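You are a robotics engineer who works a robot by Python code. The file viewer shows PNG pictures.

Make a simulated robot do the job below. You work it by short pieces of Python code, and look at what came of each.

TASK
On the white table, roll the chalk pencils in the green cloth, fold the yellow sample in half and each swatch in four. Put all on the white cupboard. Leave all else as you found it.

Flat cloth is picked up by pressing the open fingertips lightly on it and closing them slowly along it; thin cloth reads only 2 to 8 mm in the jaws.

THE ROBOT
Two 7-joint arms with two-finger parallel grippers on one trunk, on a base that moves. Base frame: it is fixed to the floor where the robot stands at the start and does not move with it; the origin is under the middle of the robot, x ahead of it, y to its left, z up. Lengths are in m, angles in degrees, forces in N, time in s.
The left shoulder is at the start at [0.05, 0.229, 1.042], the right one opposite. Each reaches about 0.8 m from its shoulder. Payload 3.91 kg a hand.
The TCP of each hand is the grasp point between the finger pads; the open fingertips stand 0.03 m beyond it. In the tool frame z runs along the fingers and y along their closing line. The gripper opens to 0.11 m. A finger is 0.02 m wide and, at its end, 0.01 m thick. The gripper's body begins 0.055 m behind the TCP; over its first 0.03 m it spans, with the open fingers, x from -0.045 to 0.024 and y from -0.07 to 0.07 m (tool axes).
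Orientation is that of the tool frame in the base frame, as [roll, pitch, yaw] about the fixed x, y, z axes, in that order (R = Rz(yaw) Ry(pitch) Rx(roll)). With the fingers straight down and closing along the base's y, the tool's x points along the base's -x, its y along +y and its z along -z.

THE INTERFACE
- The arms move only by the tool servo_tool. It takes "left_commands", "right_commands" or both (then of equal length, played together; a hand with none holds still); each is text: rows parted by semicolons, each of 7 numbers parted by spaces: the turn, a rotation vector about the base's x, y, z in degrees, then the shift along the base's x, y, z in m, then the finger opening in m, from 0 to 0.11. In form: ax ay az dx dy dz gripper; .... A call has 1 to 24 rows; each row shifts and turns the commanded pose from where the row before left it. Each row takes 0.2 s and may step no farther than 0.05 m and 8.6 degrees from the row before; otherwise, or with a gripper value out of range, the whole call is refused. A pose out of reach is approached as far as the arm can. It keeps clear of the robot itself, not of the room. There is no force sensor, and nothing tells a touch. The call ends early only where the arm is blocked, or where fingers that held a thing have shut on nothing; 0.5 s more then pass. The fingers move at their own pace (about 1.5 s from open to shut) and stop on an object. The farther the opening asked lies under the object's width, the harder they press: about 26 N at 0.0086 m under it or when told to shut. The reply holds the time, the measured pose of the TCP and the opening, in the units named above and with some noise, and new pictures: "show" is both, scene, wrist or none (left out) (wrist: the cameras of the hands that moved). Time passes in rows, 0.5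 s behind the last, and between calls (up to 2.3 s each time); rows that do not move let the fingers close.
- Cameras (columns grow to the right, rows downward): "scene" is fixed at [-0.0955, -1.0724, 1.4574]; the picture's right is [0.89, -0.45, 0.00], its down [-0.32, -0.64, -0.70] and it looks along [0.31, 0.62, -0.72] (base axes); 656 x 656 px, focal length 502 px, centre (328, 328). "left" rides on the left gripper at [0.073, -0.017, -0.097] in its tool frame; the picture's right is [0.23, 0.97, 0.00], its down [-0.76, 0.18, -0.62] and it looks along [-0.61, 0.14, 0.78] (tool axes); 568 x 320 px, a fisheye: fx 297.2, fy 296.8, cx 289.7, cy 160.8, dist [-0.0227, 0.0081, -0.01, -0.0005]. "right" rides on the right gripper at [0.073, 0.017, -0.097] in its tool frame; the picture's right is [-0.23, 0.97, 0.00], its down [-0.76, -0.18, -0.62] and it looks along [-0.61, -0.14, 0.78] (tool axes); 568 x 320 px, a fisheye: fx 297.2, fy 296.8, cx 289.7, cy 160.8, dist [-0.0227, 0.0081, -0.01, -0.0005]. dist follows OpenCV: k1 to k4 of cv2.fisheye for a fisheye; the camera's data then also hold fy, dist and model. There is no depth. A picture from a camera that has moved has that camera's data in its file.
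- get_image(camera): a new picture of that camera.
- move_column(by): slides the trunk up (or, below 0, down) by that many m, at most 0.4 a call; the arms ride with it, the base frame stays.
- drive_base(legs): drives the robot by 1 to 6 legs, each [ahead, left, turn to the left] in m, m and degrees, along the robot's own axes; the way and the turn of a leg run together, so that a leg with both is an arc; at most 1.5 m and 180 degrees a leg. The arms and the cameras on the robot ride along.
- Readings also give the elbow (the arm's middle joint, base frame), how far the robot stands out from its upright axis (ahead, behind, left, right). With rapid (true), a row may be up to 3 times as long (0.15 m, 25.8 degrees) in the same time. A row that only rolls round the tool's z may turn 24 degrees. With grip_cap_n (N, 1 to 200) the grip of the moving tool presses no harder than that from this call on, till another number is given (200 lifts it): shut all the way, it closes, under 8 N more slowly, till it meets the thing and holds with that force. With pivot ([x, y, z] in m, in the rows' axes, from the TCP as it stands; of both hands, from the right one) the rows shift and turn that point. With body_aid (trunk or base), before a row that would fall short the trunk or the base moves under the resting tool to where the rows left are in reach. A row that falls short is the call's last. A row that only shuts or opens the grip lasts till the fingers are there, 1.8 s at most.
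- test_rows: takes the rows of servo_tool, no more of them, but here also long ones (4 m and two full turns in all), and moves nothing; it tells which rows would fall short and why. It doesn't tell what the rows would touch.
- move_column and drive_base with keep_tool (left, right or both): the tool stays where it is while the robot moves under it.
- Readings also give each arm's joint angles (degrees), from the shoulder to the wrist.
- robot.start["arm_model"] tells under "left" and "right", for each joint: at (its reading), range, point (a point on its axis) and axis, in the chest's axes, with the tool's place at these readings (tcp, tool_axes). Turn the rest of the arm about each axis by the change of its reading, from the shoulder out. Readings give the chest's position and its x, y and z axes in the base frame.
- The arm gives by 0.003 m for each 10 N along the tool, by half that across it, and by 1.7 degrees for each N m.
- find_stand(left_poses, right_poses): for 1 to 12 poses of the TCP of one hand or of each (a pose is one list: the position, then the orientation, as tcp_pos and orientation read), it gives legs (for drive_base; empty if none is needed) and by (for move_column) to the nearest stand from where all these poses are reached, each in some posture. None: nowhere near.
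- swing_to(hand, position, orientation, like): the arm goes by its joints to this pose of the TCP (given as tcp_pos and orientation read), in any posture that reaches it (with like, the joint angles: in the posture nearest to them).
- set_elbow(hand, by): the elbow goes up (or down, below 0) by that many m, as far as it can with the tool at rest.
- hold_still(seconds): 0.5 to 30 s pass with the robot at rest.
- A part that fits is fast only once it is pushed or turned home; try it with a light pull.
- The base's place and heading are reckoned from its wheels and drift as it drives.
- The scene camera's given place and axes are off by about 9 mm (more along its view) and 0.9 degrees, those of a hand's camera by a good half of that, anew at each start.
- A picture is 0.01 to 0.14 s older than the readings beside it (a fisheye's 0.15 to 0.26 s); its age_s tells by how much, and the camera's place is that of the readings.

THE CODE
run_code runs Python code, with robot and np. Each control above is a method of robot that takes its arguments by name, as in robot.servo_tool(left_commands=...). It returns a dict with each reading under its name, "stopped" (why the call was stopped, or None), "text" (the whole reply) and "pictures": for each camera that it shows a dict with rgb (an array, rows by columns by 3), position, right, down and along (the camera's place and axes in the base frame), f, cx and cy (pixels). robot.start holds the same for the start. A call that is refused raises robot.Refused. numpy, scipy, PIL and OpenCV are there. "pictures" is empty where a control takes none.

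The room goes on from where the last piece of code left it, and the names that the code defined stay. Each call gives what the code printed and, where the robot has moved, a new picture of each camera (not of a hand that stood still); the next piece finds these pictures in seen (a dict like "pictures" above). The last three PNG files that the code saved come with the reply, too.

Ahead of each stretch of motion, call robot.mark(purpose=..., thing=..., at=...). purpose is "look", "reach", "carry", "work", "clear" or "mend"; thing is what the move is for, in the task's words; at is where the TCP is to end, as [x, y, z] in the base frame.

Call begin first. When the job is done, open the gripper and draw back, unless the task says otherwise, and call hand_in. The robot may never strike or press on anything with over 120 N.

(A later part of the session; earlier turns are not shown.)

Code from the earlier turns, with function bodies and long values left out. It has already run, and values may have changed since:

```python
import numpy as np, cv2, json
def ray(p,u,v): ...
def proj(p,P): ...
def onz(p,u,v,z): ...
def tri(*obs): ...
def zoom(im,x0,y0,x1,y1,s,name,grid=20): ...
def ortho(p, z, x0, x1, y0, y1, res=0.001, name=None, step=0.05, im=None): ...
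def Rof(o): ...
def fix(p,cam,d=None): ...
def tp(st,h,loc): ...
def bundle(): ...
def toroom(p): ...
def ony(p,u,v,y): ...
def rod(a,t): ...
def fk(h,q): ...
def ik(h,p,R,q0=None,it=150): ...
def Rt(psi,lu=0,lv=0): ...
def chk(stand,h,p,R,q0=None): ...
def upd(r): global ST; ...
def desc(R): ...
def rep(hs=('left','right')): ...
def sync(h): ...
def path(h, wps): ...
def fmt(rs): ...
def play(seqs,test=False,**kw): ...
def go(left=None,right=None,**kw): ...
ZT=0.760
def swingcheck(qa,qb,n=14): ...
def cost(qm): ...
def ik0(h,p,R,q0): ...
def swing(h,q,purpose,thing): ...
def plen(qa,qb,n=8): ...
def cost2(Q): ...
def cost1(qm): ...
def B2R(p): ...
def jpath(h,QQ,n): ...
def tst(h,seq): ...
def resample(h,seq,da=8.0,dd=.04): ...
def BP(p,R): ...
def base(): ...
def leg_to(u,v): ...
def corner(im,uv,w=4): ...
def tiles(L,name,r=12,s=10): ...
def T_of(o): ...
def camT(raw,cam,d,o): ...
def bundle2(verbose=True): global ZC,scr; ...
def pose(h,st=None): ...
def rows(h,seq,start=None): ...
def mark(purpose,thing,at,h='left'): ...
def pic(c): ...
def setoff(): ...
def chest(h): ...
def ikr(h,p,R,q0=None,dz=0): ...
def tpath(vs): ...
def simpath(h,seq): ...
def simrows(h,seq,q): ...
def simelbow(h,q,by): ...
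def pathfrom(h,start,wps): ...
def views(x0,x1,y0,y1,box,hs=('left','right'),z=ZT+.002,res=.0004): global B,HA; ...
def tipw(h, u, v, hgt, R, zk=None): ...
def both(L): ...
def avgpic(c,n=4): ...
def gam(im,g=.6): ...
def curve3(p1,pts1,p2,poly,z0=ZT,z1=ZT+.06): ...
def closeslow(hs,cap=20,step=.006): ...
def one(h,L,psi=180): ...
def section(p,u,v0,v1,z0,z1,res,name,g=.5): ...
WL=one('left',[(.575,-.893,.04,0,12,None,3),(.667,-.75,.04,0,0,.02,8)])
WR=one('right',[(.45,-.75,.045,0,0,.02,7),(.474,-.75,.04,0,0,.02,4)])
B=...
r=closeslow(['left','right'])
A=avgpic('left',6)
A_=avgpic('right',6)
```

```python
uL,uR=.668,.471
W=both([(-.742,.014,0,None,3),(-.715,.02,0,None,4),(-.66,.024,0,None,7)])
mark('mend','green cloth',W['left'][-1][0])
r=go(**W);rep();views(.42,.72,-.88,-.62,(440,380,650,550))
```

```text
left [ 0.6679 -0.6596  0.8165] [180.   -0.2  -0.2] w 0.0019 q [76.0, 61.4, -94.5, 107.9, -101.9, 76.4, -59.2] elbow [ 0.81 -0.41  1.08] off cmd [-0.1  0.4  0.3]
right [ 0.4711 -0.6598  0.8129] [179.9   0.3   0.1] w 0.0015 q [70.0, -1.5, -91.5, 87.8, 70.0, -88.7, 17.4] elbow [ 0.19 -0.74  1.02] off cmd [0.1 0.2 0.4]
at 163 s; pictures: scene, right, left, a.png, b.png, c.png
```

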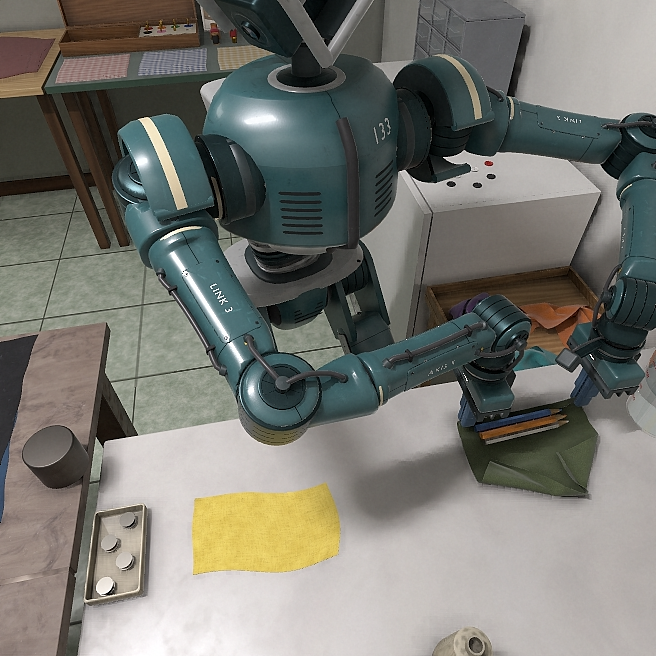

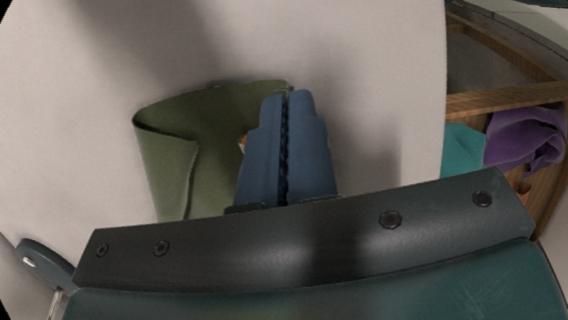

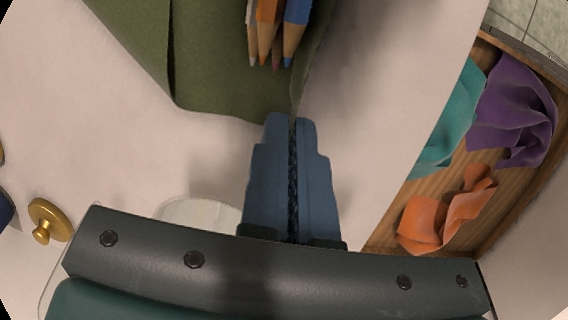

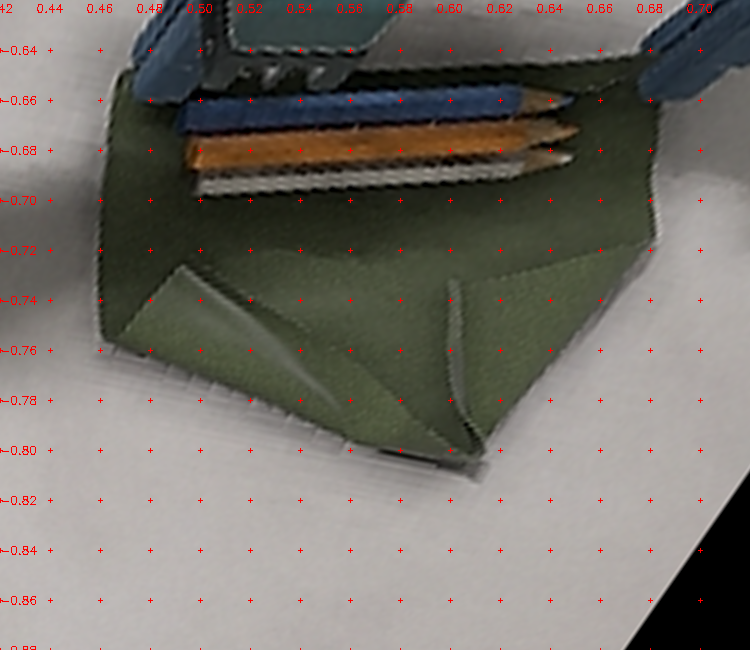

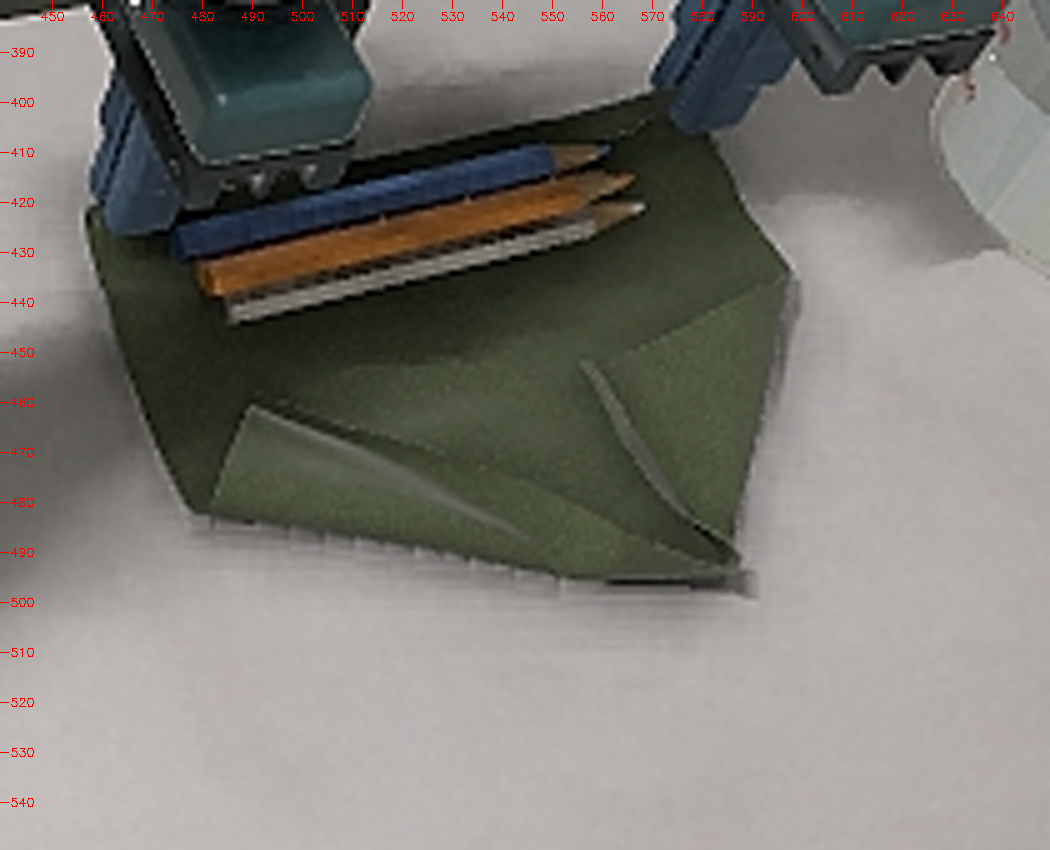

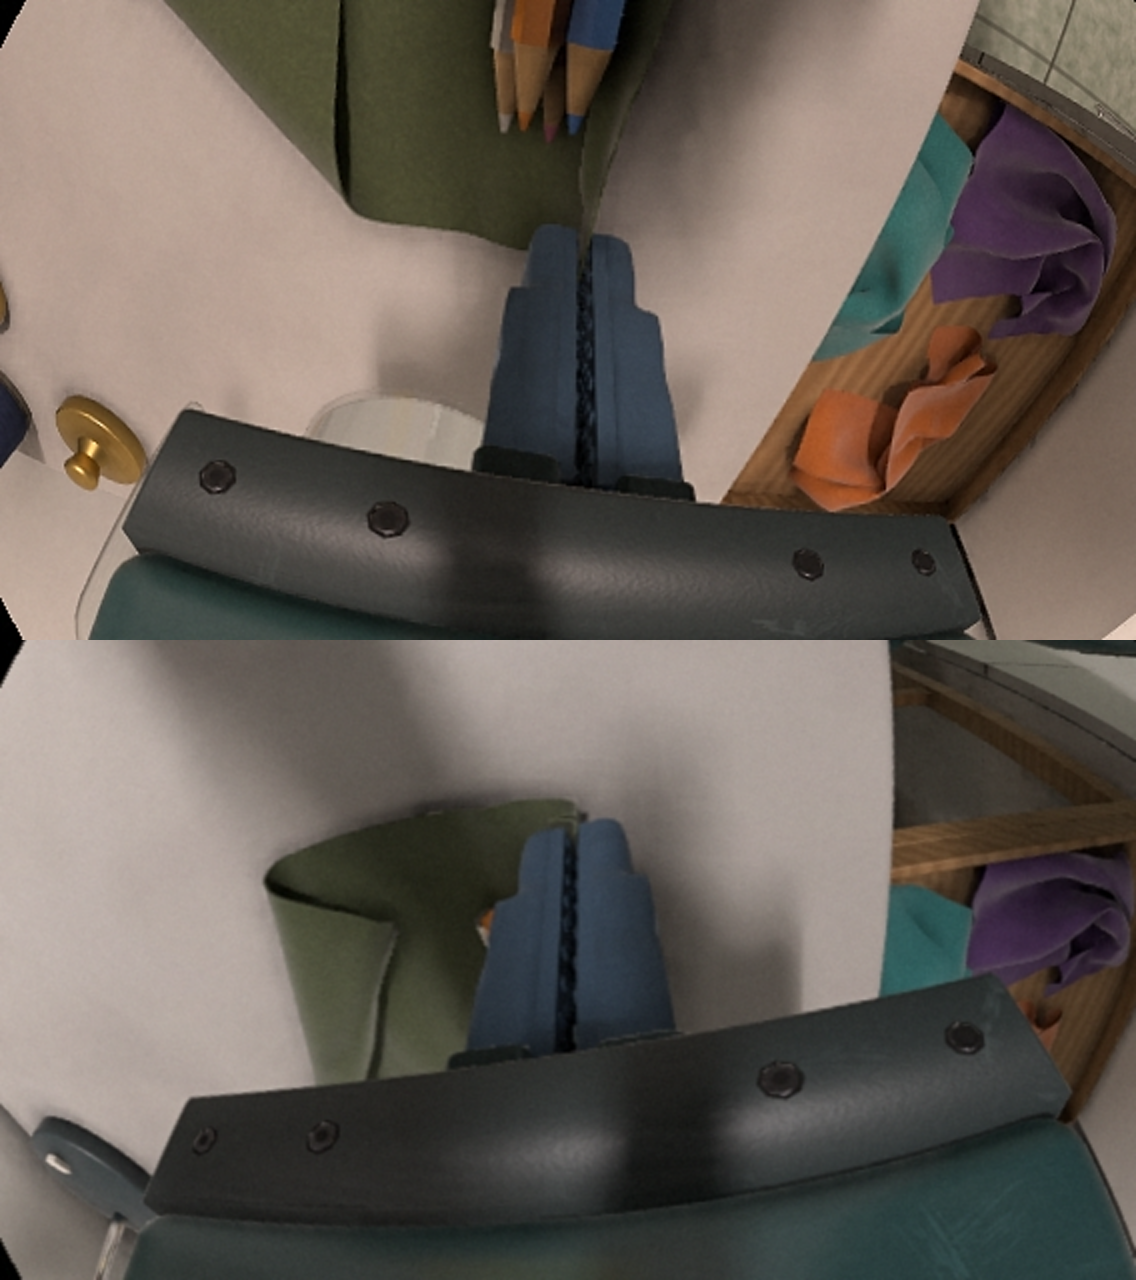

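```python
W=both([(-.645,.014,0,None,4),(-.638,.006,0,None,4)])
mark('mend','green cloth',W['left'][-1][0])
r=go(**W)
r=go(**both([(-.638,.006,0,.012,1)]))
WL=one('left',[(uL,-.638,.03,0,0,None,2),(.69,-.66,.07,0,0,.022,5)])
WR=[(tipw('right',uR,-.638,.03,Rt(180)),None,None,2),(tipw('right',.50,-.73,.04,Rt(148)),Rt(148),.022,7)]
r=go(left=WL,right=WR);rep();views(.42,.72,-.88,-.62,(440,380,650,550))
ortho(HA['right'],ZT+.004,.42,.62,-.84,-.66,.0002,'b.png',.01,im=gam(HA['right']['rgb']));
```

```text
left [ 0.6905 -0.6594  0.8635] [180.   -0.1   0. ] w 0.022 q [81.9, 65.0, -93.1, 108.3, -96.7, 81.3, -63.5] elbow [ 0.82 -0.4   1.1 ] off cmd [0.5 0.6 1.3]
right [ 0.4999 -0.7301  0.8296] [147.8   0.4  -0. ] w 0.0217 q [71.4, -5.4, -85.4, 70.5, 70.5, -90.0, 34.8] elbow [ 0.21 -0.74  1.03] off cmd [-0.1 -0.1  1.1]
at 167 s; pictures: scene, right, left, a.png, c.png, b.png
```

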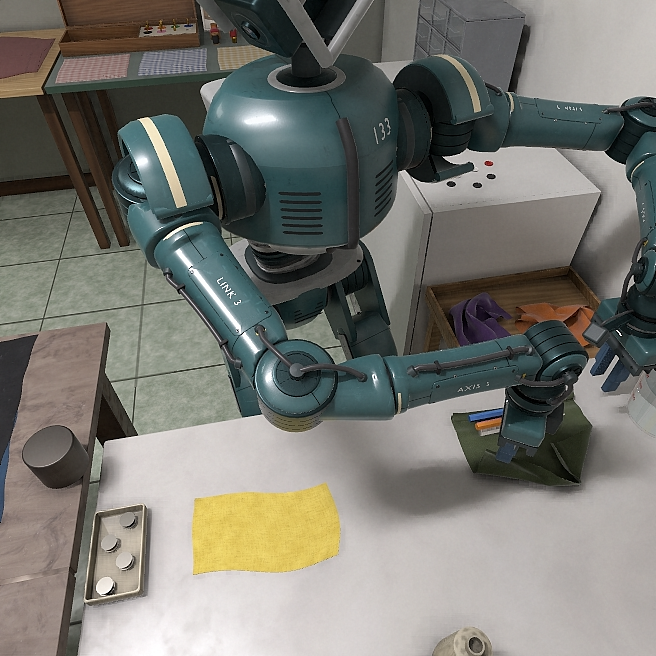

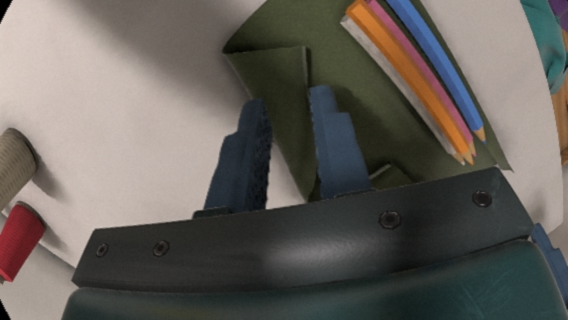

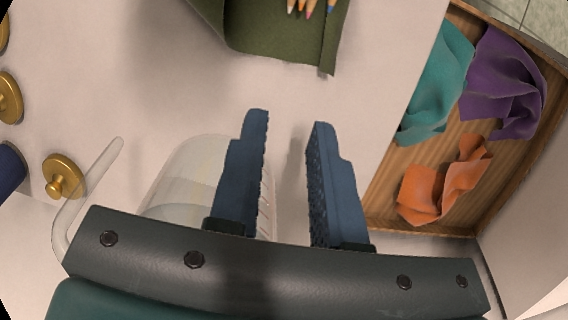

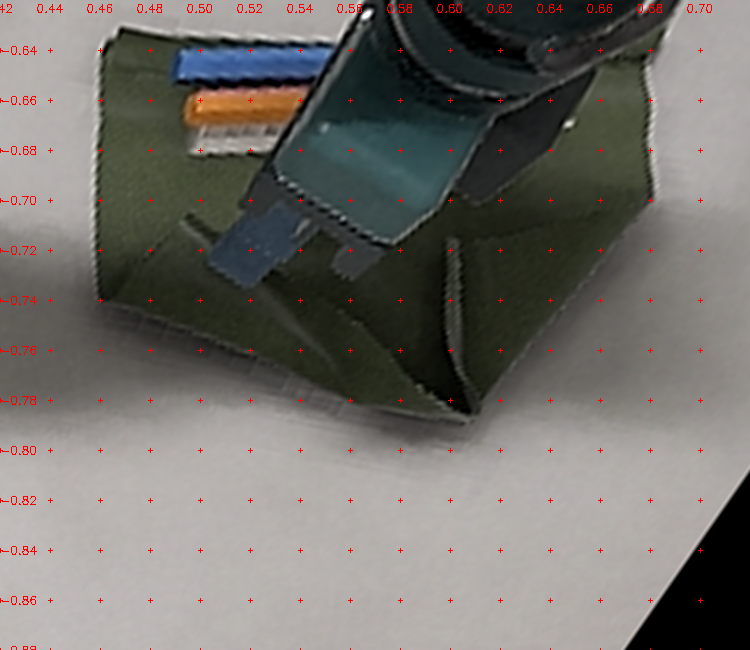

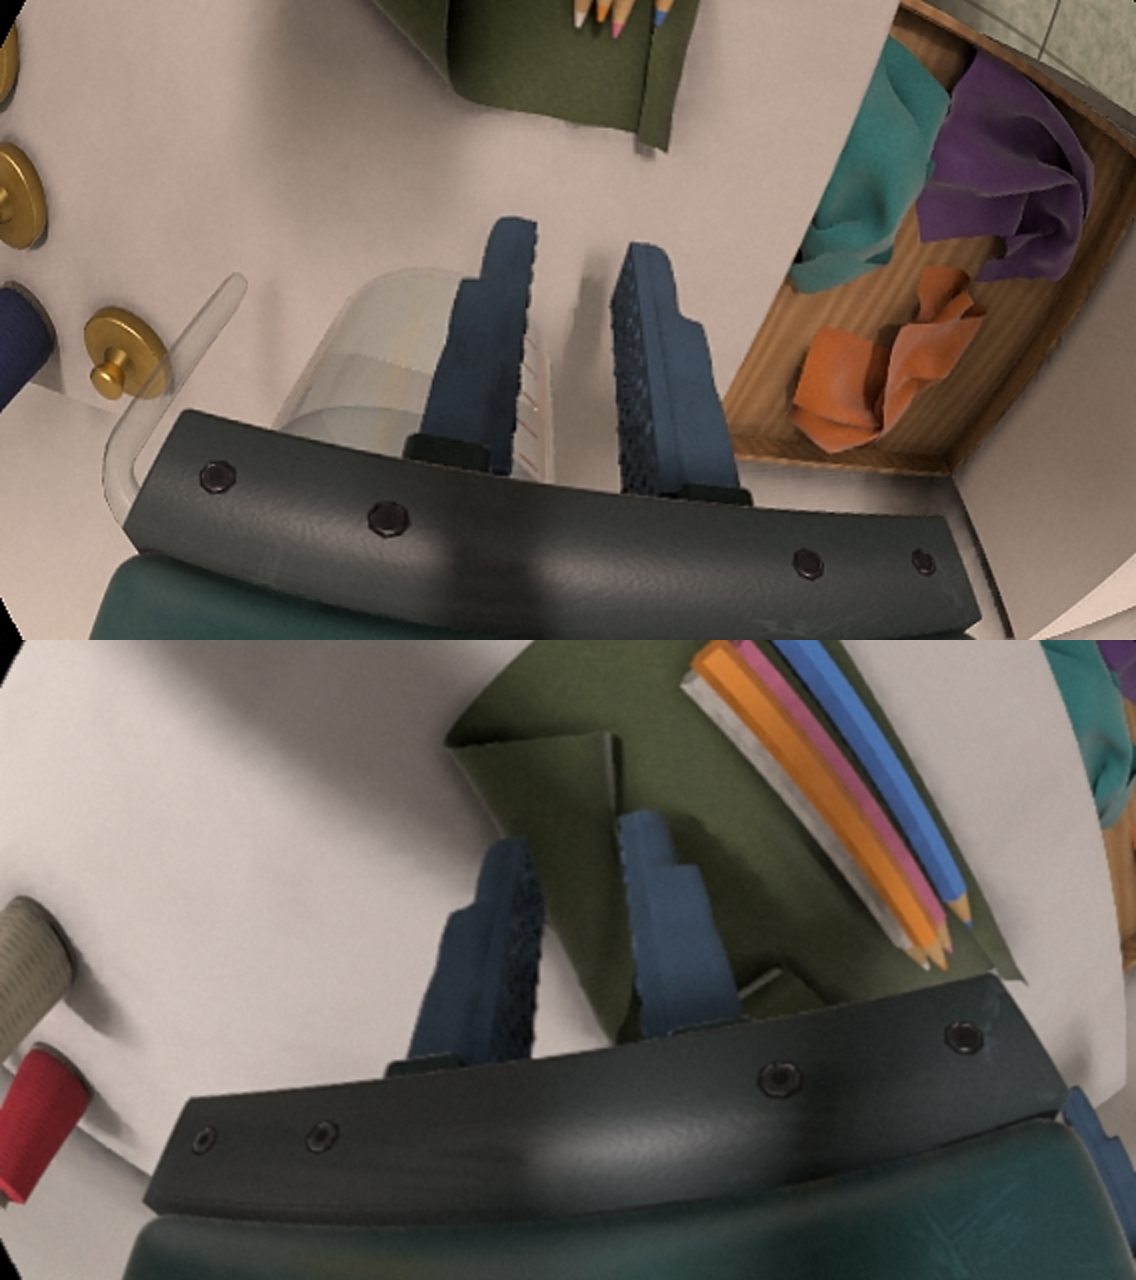

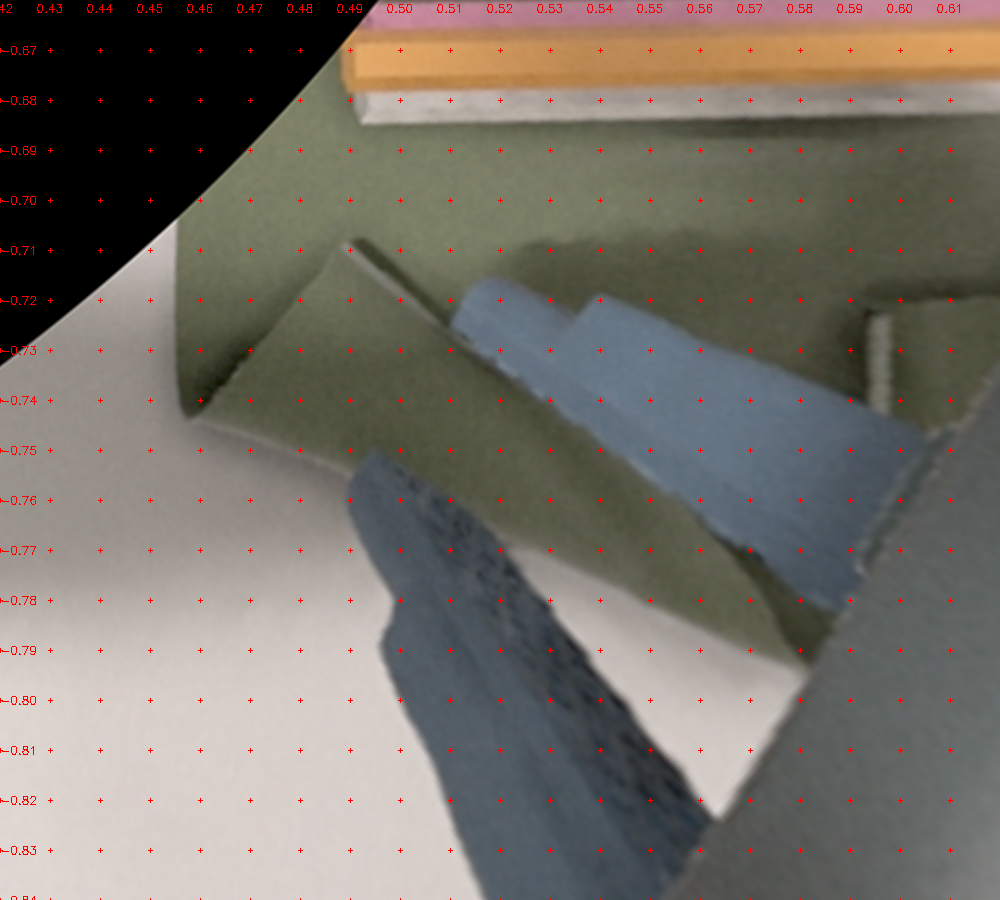

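```python
mark('mend','green cloth',(.4966,-.7197,.792),'right')
r=go(right=[((.4966,-.7197,.812),Rt(144),.018,3),((.4966,-.7197,.7915),None,None,4)]);rep(['right'])
r=closeslow(['right']);rep(['right'])
A_=avgpic('right',6);zoom(gam(A_['rgb'],.5),180,10,400,190,5,'a.png',10)
```

```text
right [ 0.4966 -0.7191  0.7924] [144.1   0.4  -0.1] w 0.0186 q [67.4, -5.4, -87.5, 70.1, 67.3, -87.1, 39.0] elbow [ 0.21 -0.73  1.01] off cmd [-0.   0.6  0.9]
right [ 0.4968 -0.7191  0.7928] [144.1   0.4  -0. ] w 0.0019 q [67.4, -5.4, -87.5, 70.2, 67.3, -87.0, 39.1] elbow [ 0.21 -0.73  1.01] off cmd [0.2 0.6 1.3]
at 170 s; pictures: scene, right, a.png
```

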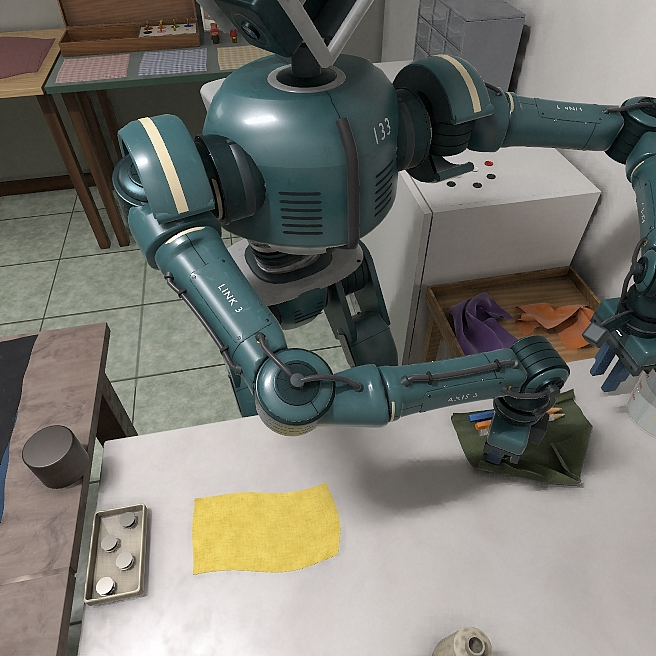

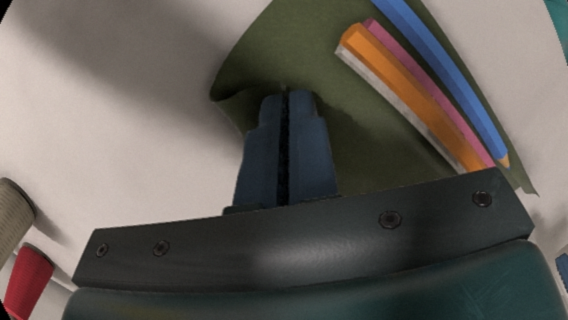

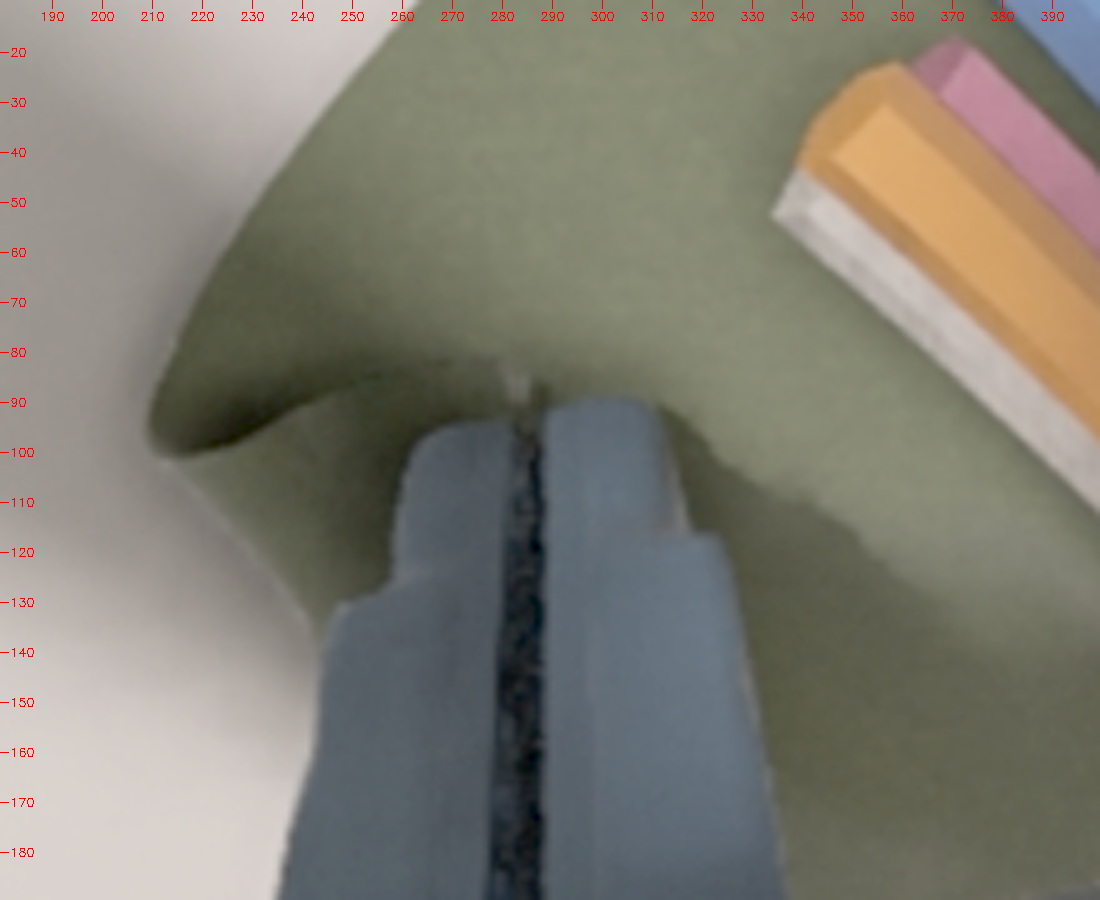

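```python
def W_(h,u,v,z,psi=180,lu=0,lv=0,g=None,n=3):
    R=Rt(psi,lu,lv);return (tipw(h,u,v,z,R),R,g,n)
WR=[W_('right',.492,-.727,.024,150,n=3),W_('right',.48,-.757,.036,165,0,-6,n=3),W_('right',.47,-.783,.018,176,0,-12,n=3),W_('right',.469,-.792,.008,180,0,-15,n=3)]
WL=[W_('left',.67,-.65,.07,n=5),W_('left',.475,-.635,.045,g=.02,n=9)]
r=go(left=WL,right=WR,test=True)
if 'every row' in r['text']:
    mark('mend','green cloth',WL[-1][0])
    r=go(left=WL,right=WR);rep()
    A=avgpic('left',8);A_=avgpic('right',8);B=avgpic('scene',8)
    zoom(gam(A['rgb'],.5),180,10,400,190,5,'a.png',10);zoom(gam(A_['rgb'],.5),240,0,520,200,4,'b.png',10);zoom(gam(B['rgb']),430,380,620,530,6,'c.png',10)
```

```text
every row is in reach
left [ 0.475  -0.6341  0.8383] [-179.9   -0.3    0.1] w 0.019 q [76.9, 38.9, -95.8, 123.7, -106.5, 84.4, -21.2] elbow [ 0.76 -0.52  1.06] off cmd [0.  0.9 1.1]
right [ 0.4688 -0.7995  0.7962] [179.8   0.2 -14.6] w 0.0019 q [69.9, -5.2, -81.8, 46.5, 82.3, -88.9, -21.8] elbow [ 0.21 -0.74  1.02] off cmd [-0.2  0.2  0.7]
at 174 s; pictures: scene, right, left, a.png, b.png, c.png
```

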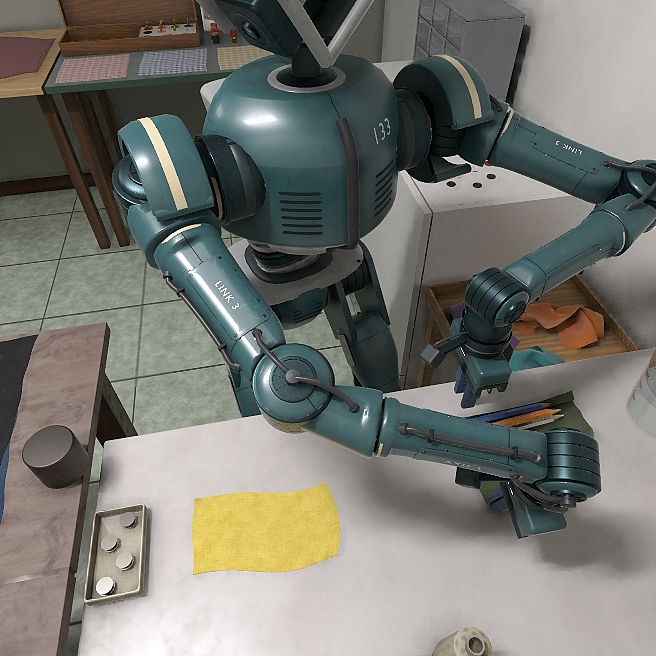

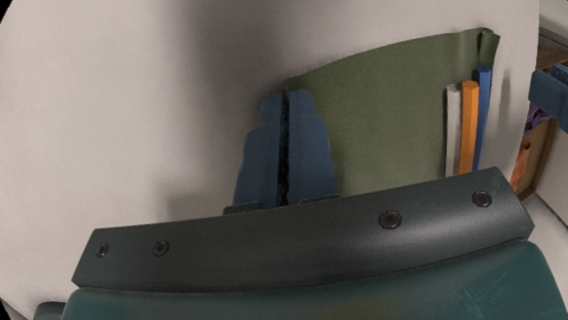

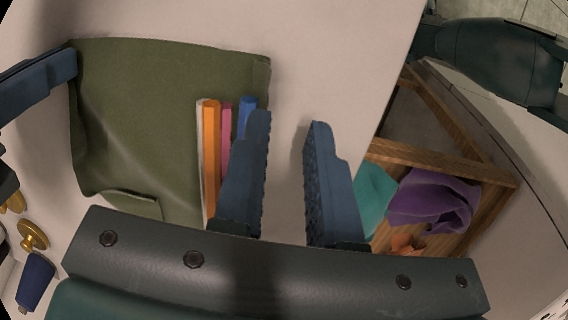

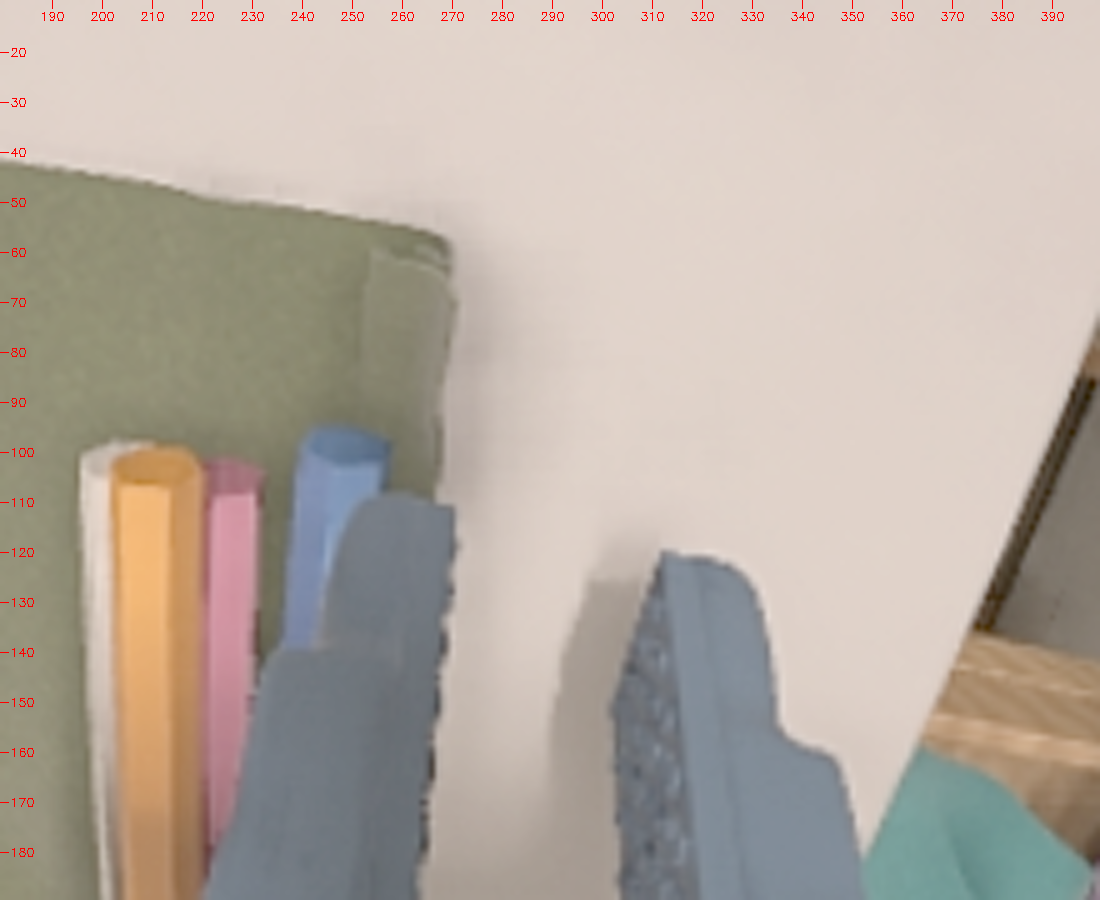

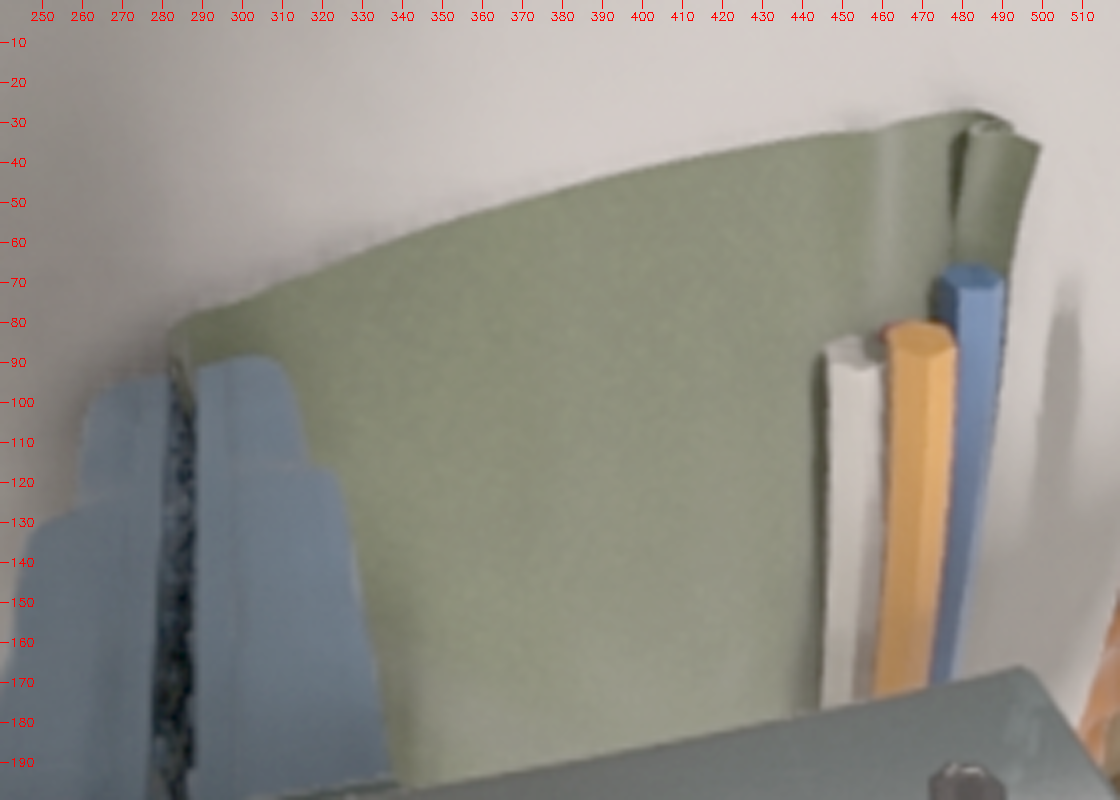

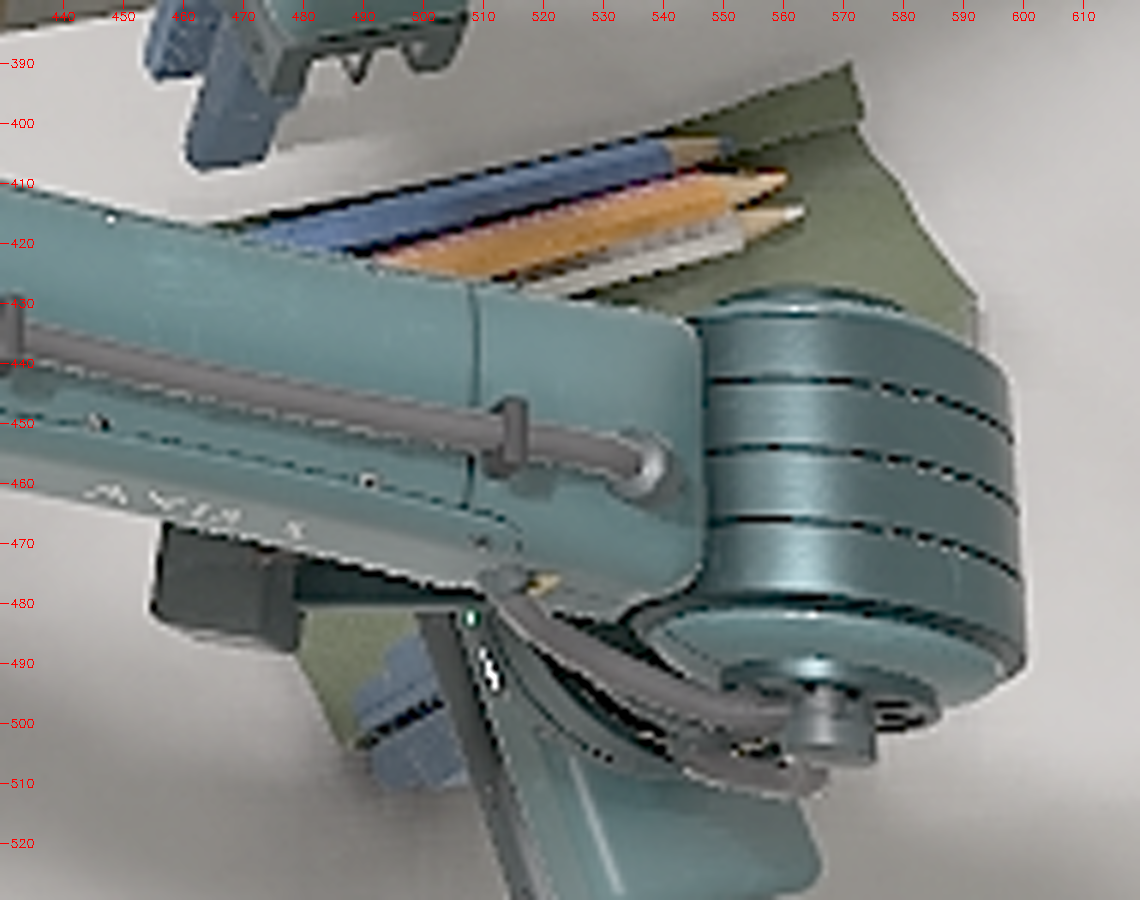

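```python
rep()
```

```text
left [ 0.475  -0.6341  0.8383] [-179.9   -0.3    0.1] w 0.019 q [76.9, 38.9, -95.8, 123.7, -106.5, 84.4, -21.2] elbow [ 0.76 -0.52  1.06] off cmd [0.  0.9 1.1]
right [ 0.4688 -0.7995  0.7962] [179.8   0.2 -14.6] w 0.0019 q [69.9, -5.2, -81.8, 46.5, 82.3, -88.9, -21.8] elbow [ 0.21 -0.74  1.02] off cmd [-0.2  0.2  0.7]
at 174 s; pictures: none, as the robot has not moved
```

```python
views(0.25,0.80,-0.95,-0.55,(150,180,400,380),res=.0005)
print(B['rgb'].shape, proj(B,np.array([[0.46,-0.65,0.76],[0.68,-0.85,0.76]])))
```

```text
(656, 656, 3) [[451.9795 423.7332]
 [648.2277 515.2312]]
at 174 s; pictures: a.png, b.png, c.png
```

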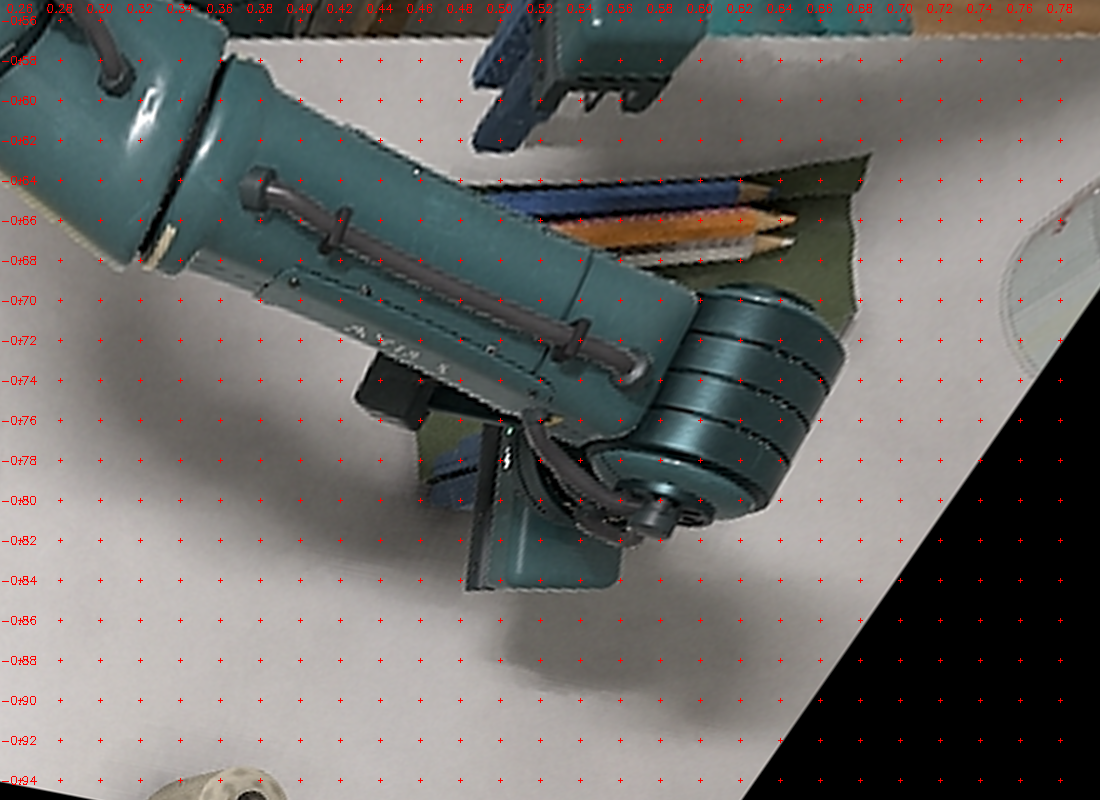

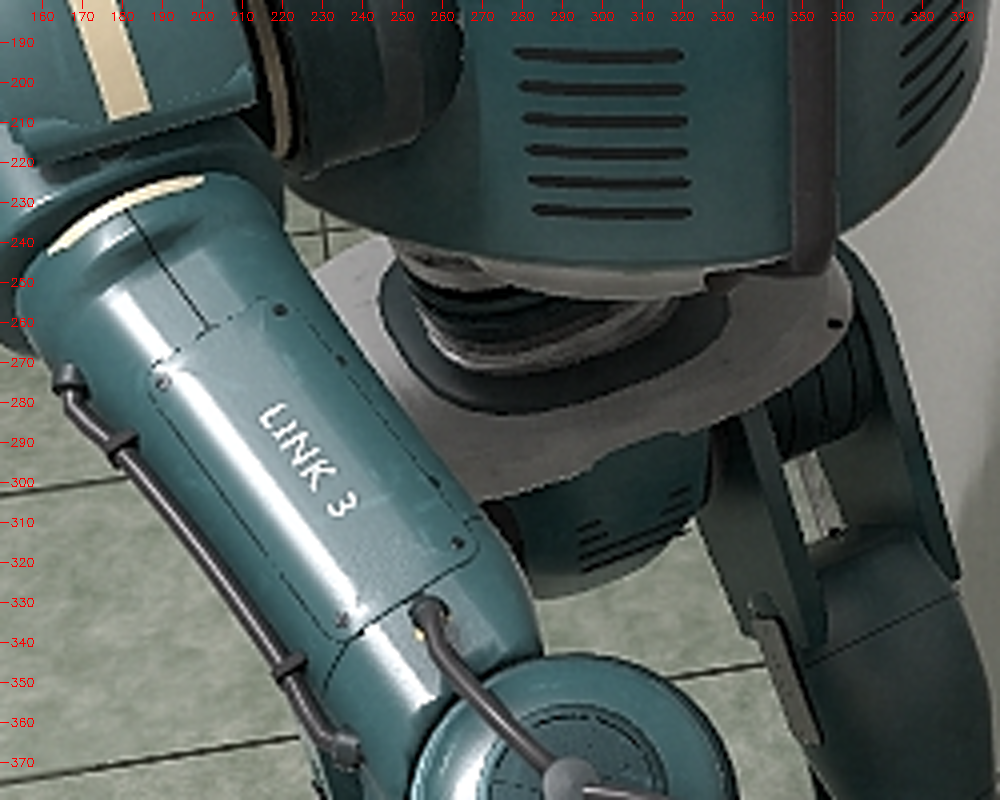

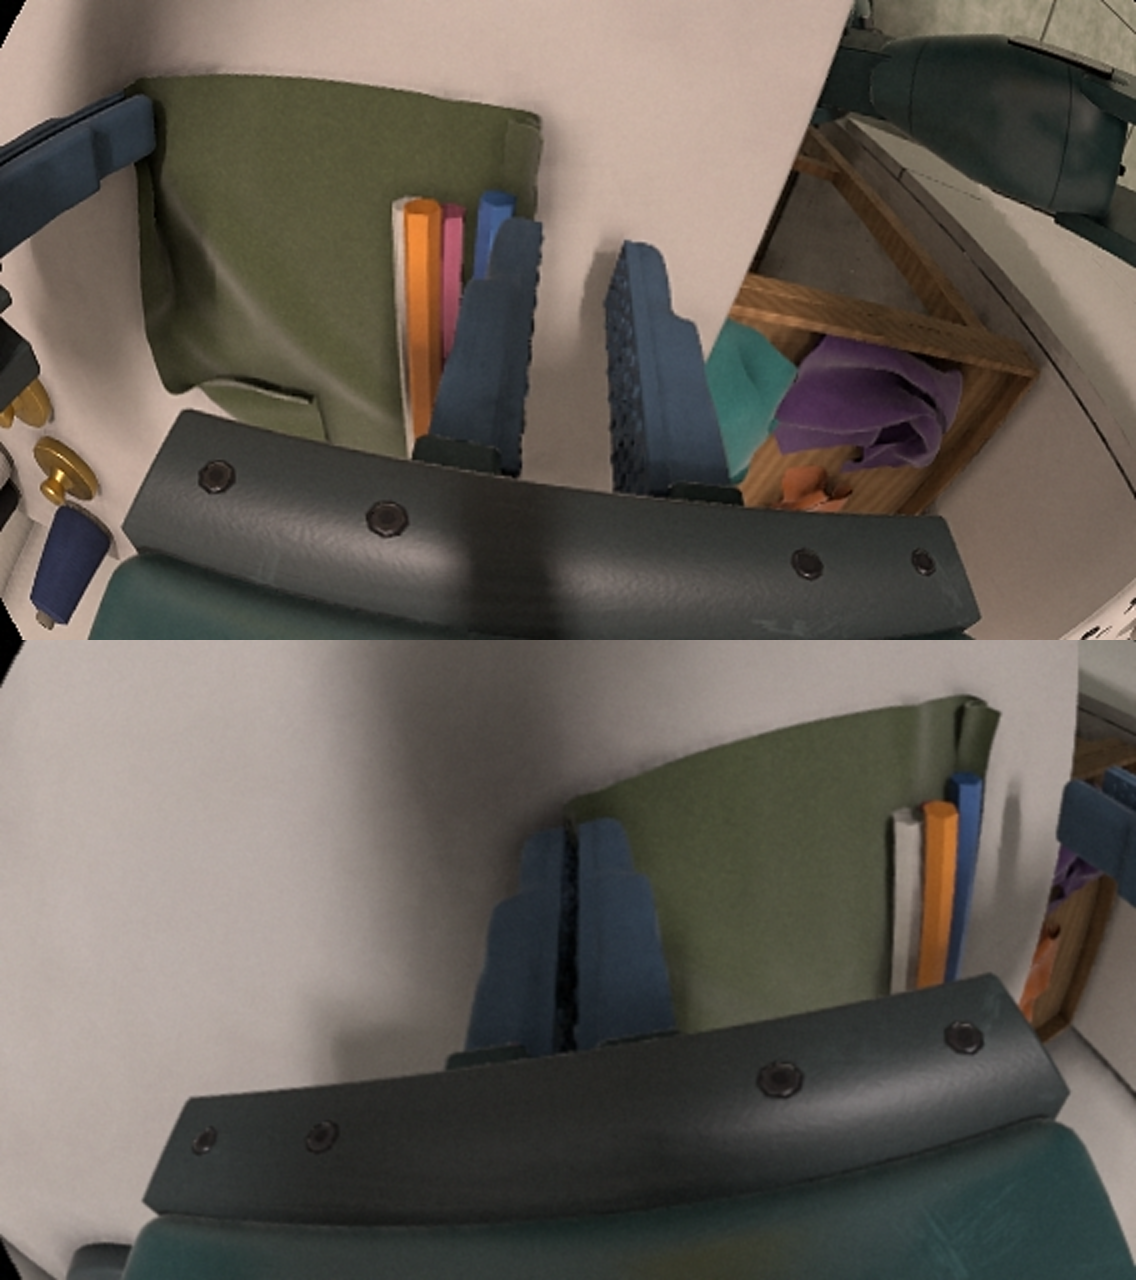

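```python
A=avgpic('left');A_=avgpic('right')
zoom(gam(A['rgb'],.6),215,35,295,125,11,'a.png',10)
zoom(gam(A_['rgb'],.6),440,15,520,105,11,'b.png',10)
print(tri((A,270,68),(A_,499,36)),tri((A,254,59.5),(A_,481.5,32)),tri((A,270,59),(A_,490,29)))
print('blue end',tri((A,248,99),(A_,483,68)))
```

```text
(array([ 0.4573, -0.6485,  0.7707]), [0.000762204626704247, 0.0007622046267041463]) (array([ 0.456 , -0.6589,  0.7634]), [0.0012182171349139246, 0.0012182171349137236]) (array([ 0.4544, -0.6496,  0.7631]), [0.0006672336922283703, 0.0006672336922284623])
blue end (array([ 0.4817, -0.6578,  0.7656]), [0.001703700549943947, 0.0017037005499440493])
at 174 s; pictures: a.png, b.png
```

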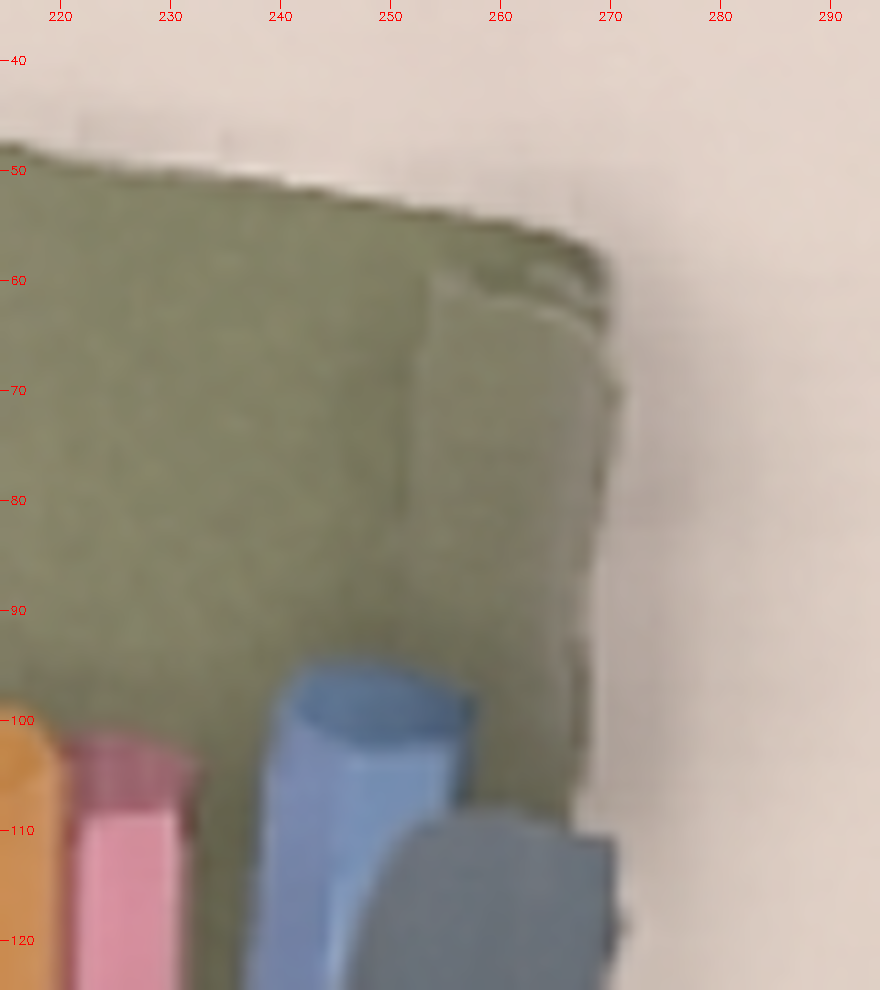

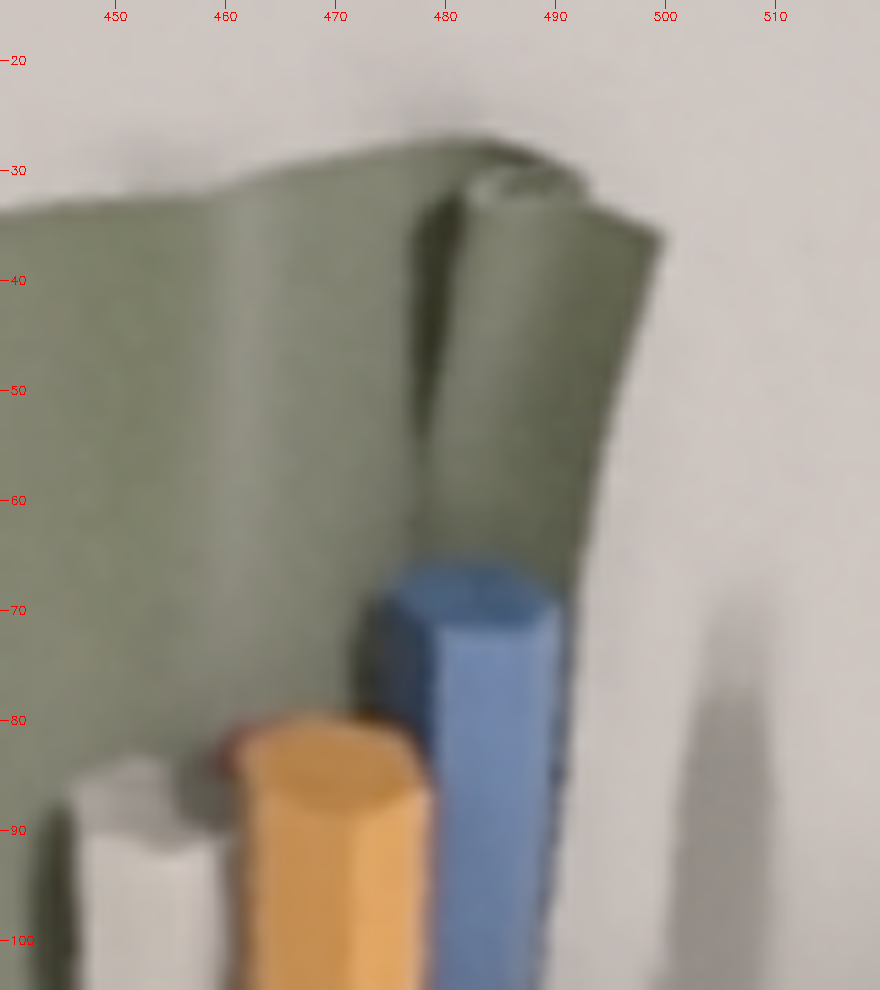

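```python
mark('reach','green cloth',tipw('left',.466,-.6475,.005,Rt(180)))
go(left=one('left',[(.466,-.6475,.022,0,0,.02,2),(.466,-.6475,.005,0,0,.02,3)]))
rep(('left',))
closeslow(['left'])
rep()
A=avgpic('left');A_=avgpic('right')
zoom(gam(A['rgb'],.6),180,40,380,200,5,'a.png',10)
zoom(gam(A_['rgb'],.6),420,0,568,120,7,'b.png',10)
```

```text
left [ 0.4666 -0.6467  0.7977] [-179.9   -0.2    0.1] w 0.019 q [72.8, 35.4, -98.3, 117.7, -111.3, 80.9, -22.3] elbow [ 0.74 -0.53  1.04] off cmd [0.6 0.8 0.5]
left [ 0.4666 -0.6476  0.7988] [-179.9   -0.2    0.4] w 0.0019 q [72.9, 35.5, -98.3, 117.9, -111.6, 80.9, -22.2] elbow [ 0.74 -0.53  1.04] off cmd [ 0.6 -0.1  1.6]
right [ 0.469  -0.7988  0.7961] [179.7   0.1 -14.8] w 0.0019 q [69.9, -5.2, -81.8, 46.5, 82.4, -88.9, -21.8] elbow [ 0.21 -0.74  1.02] off cmd [-0.   1.   0.6]
at 176 s; pictures: scene, left, a.png, b.png
```

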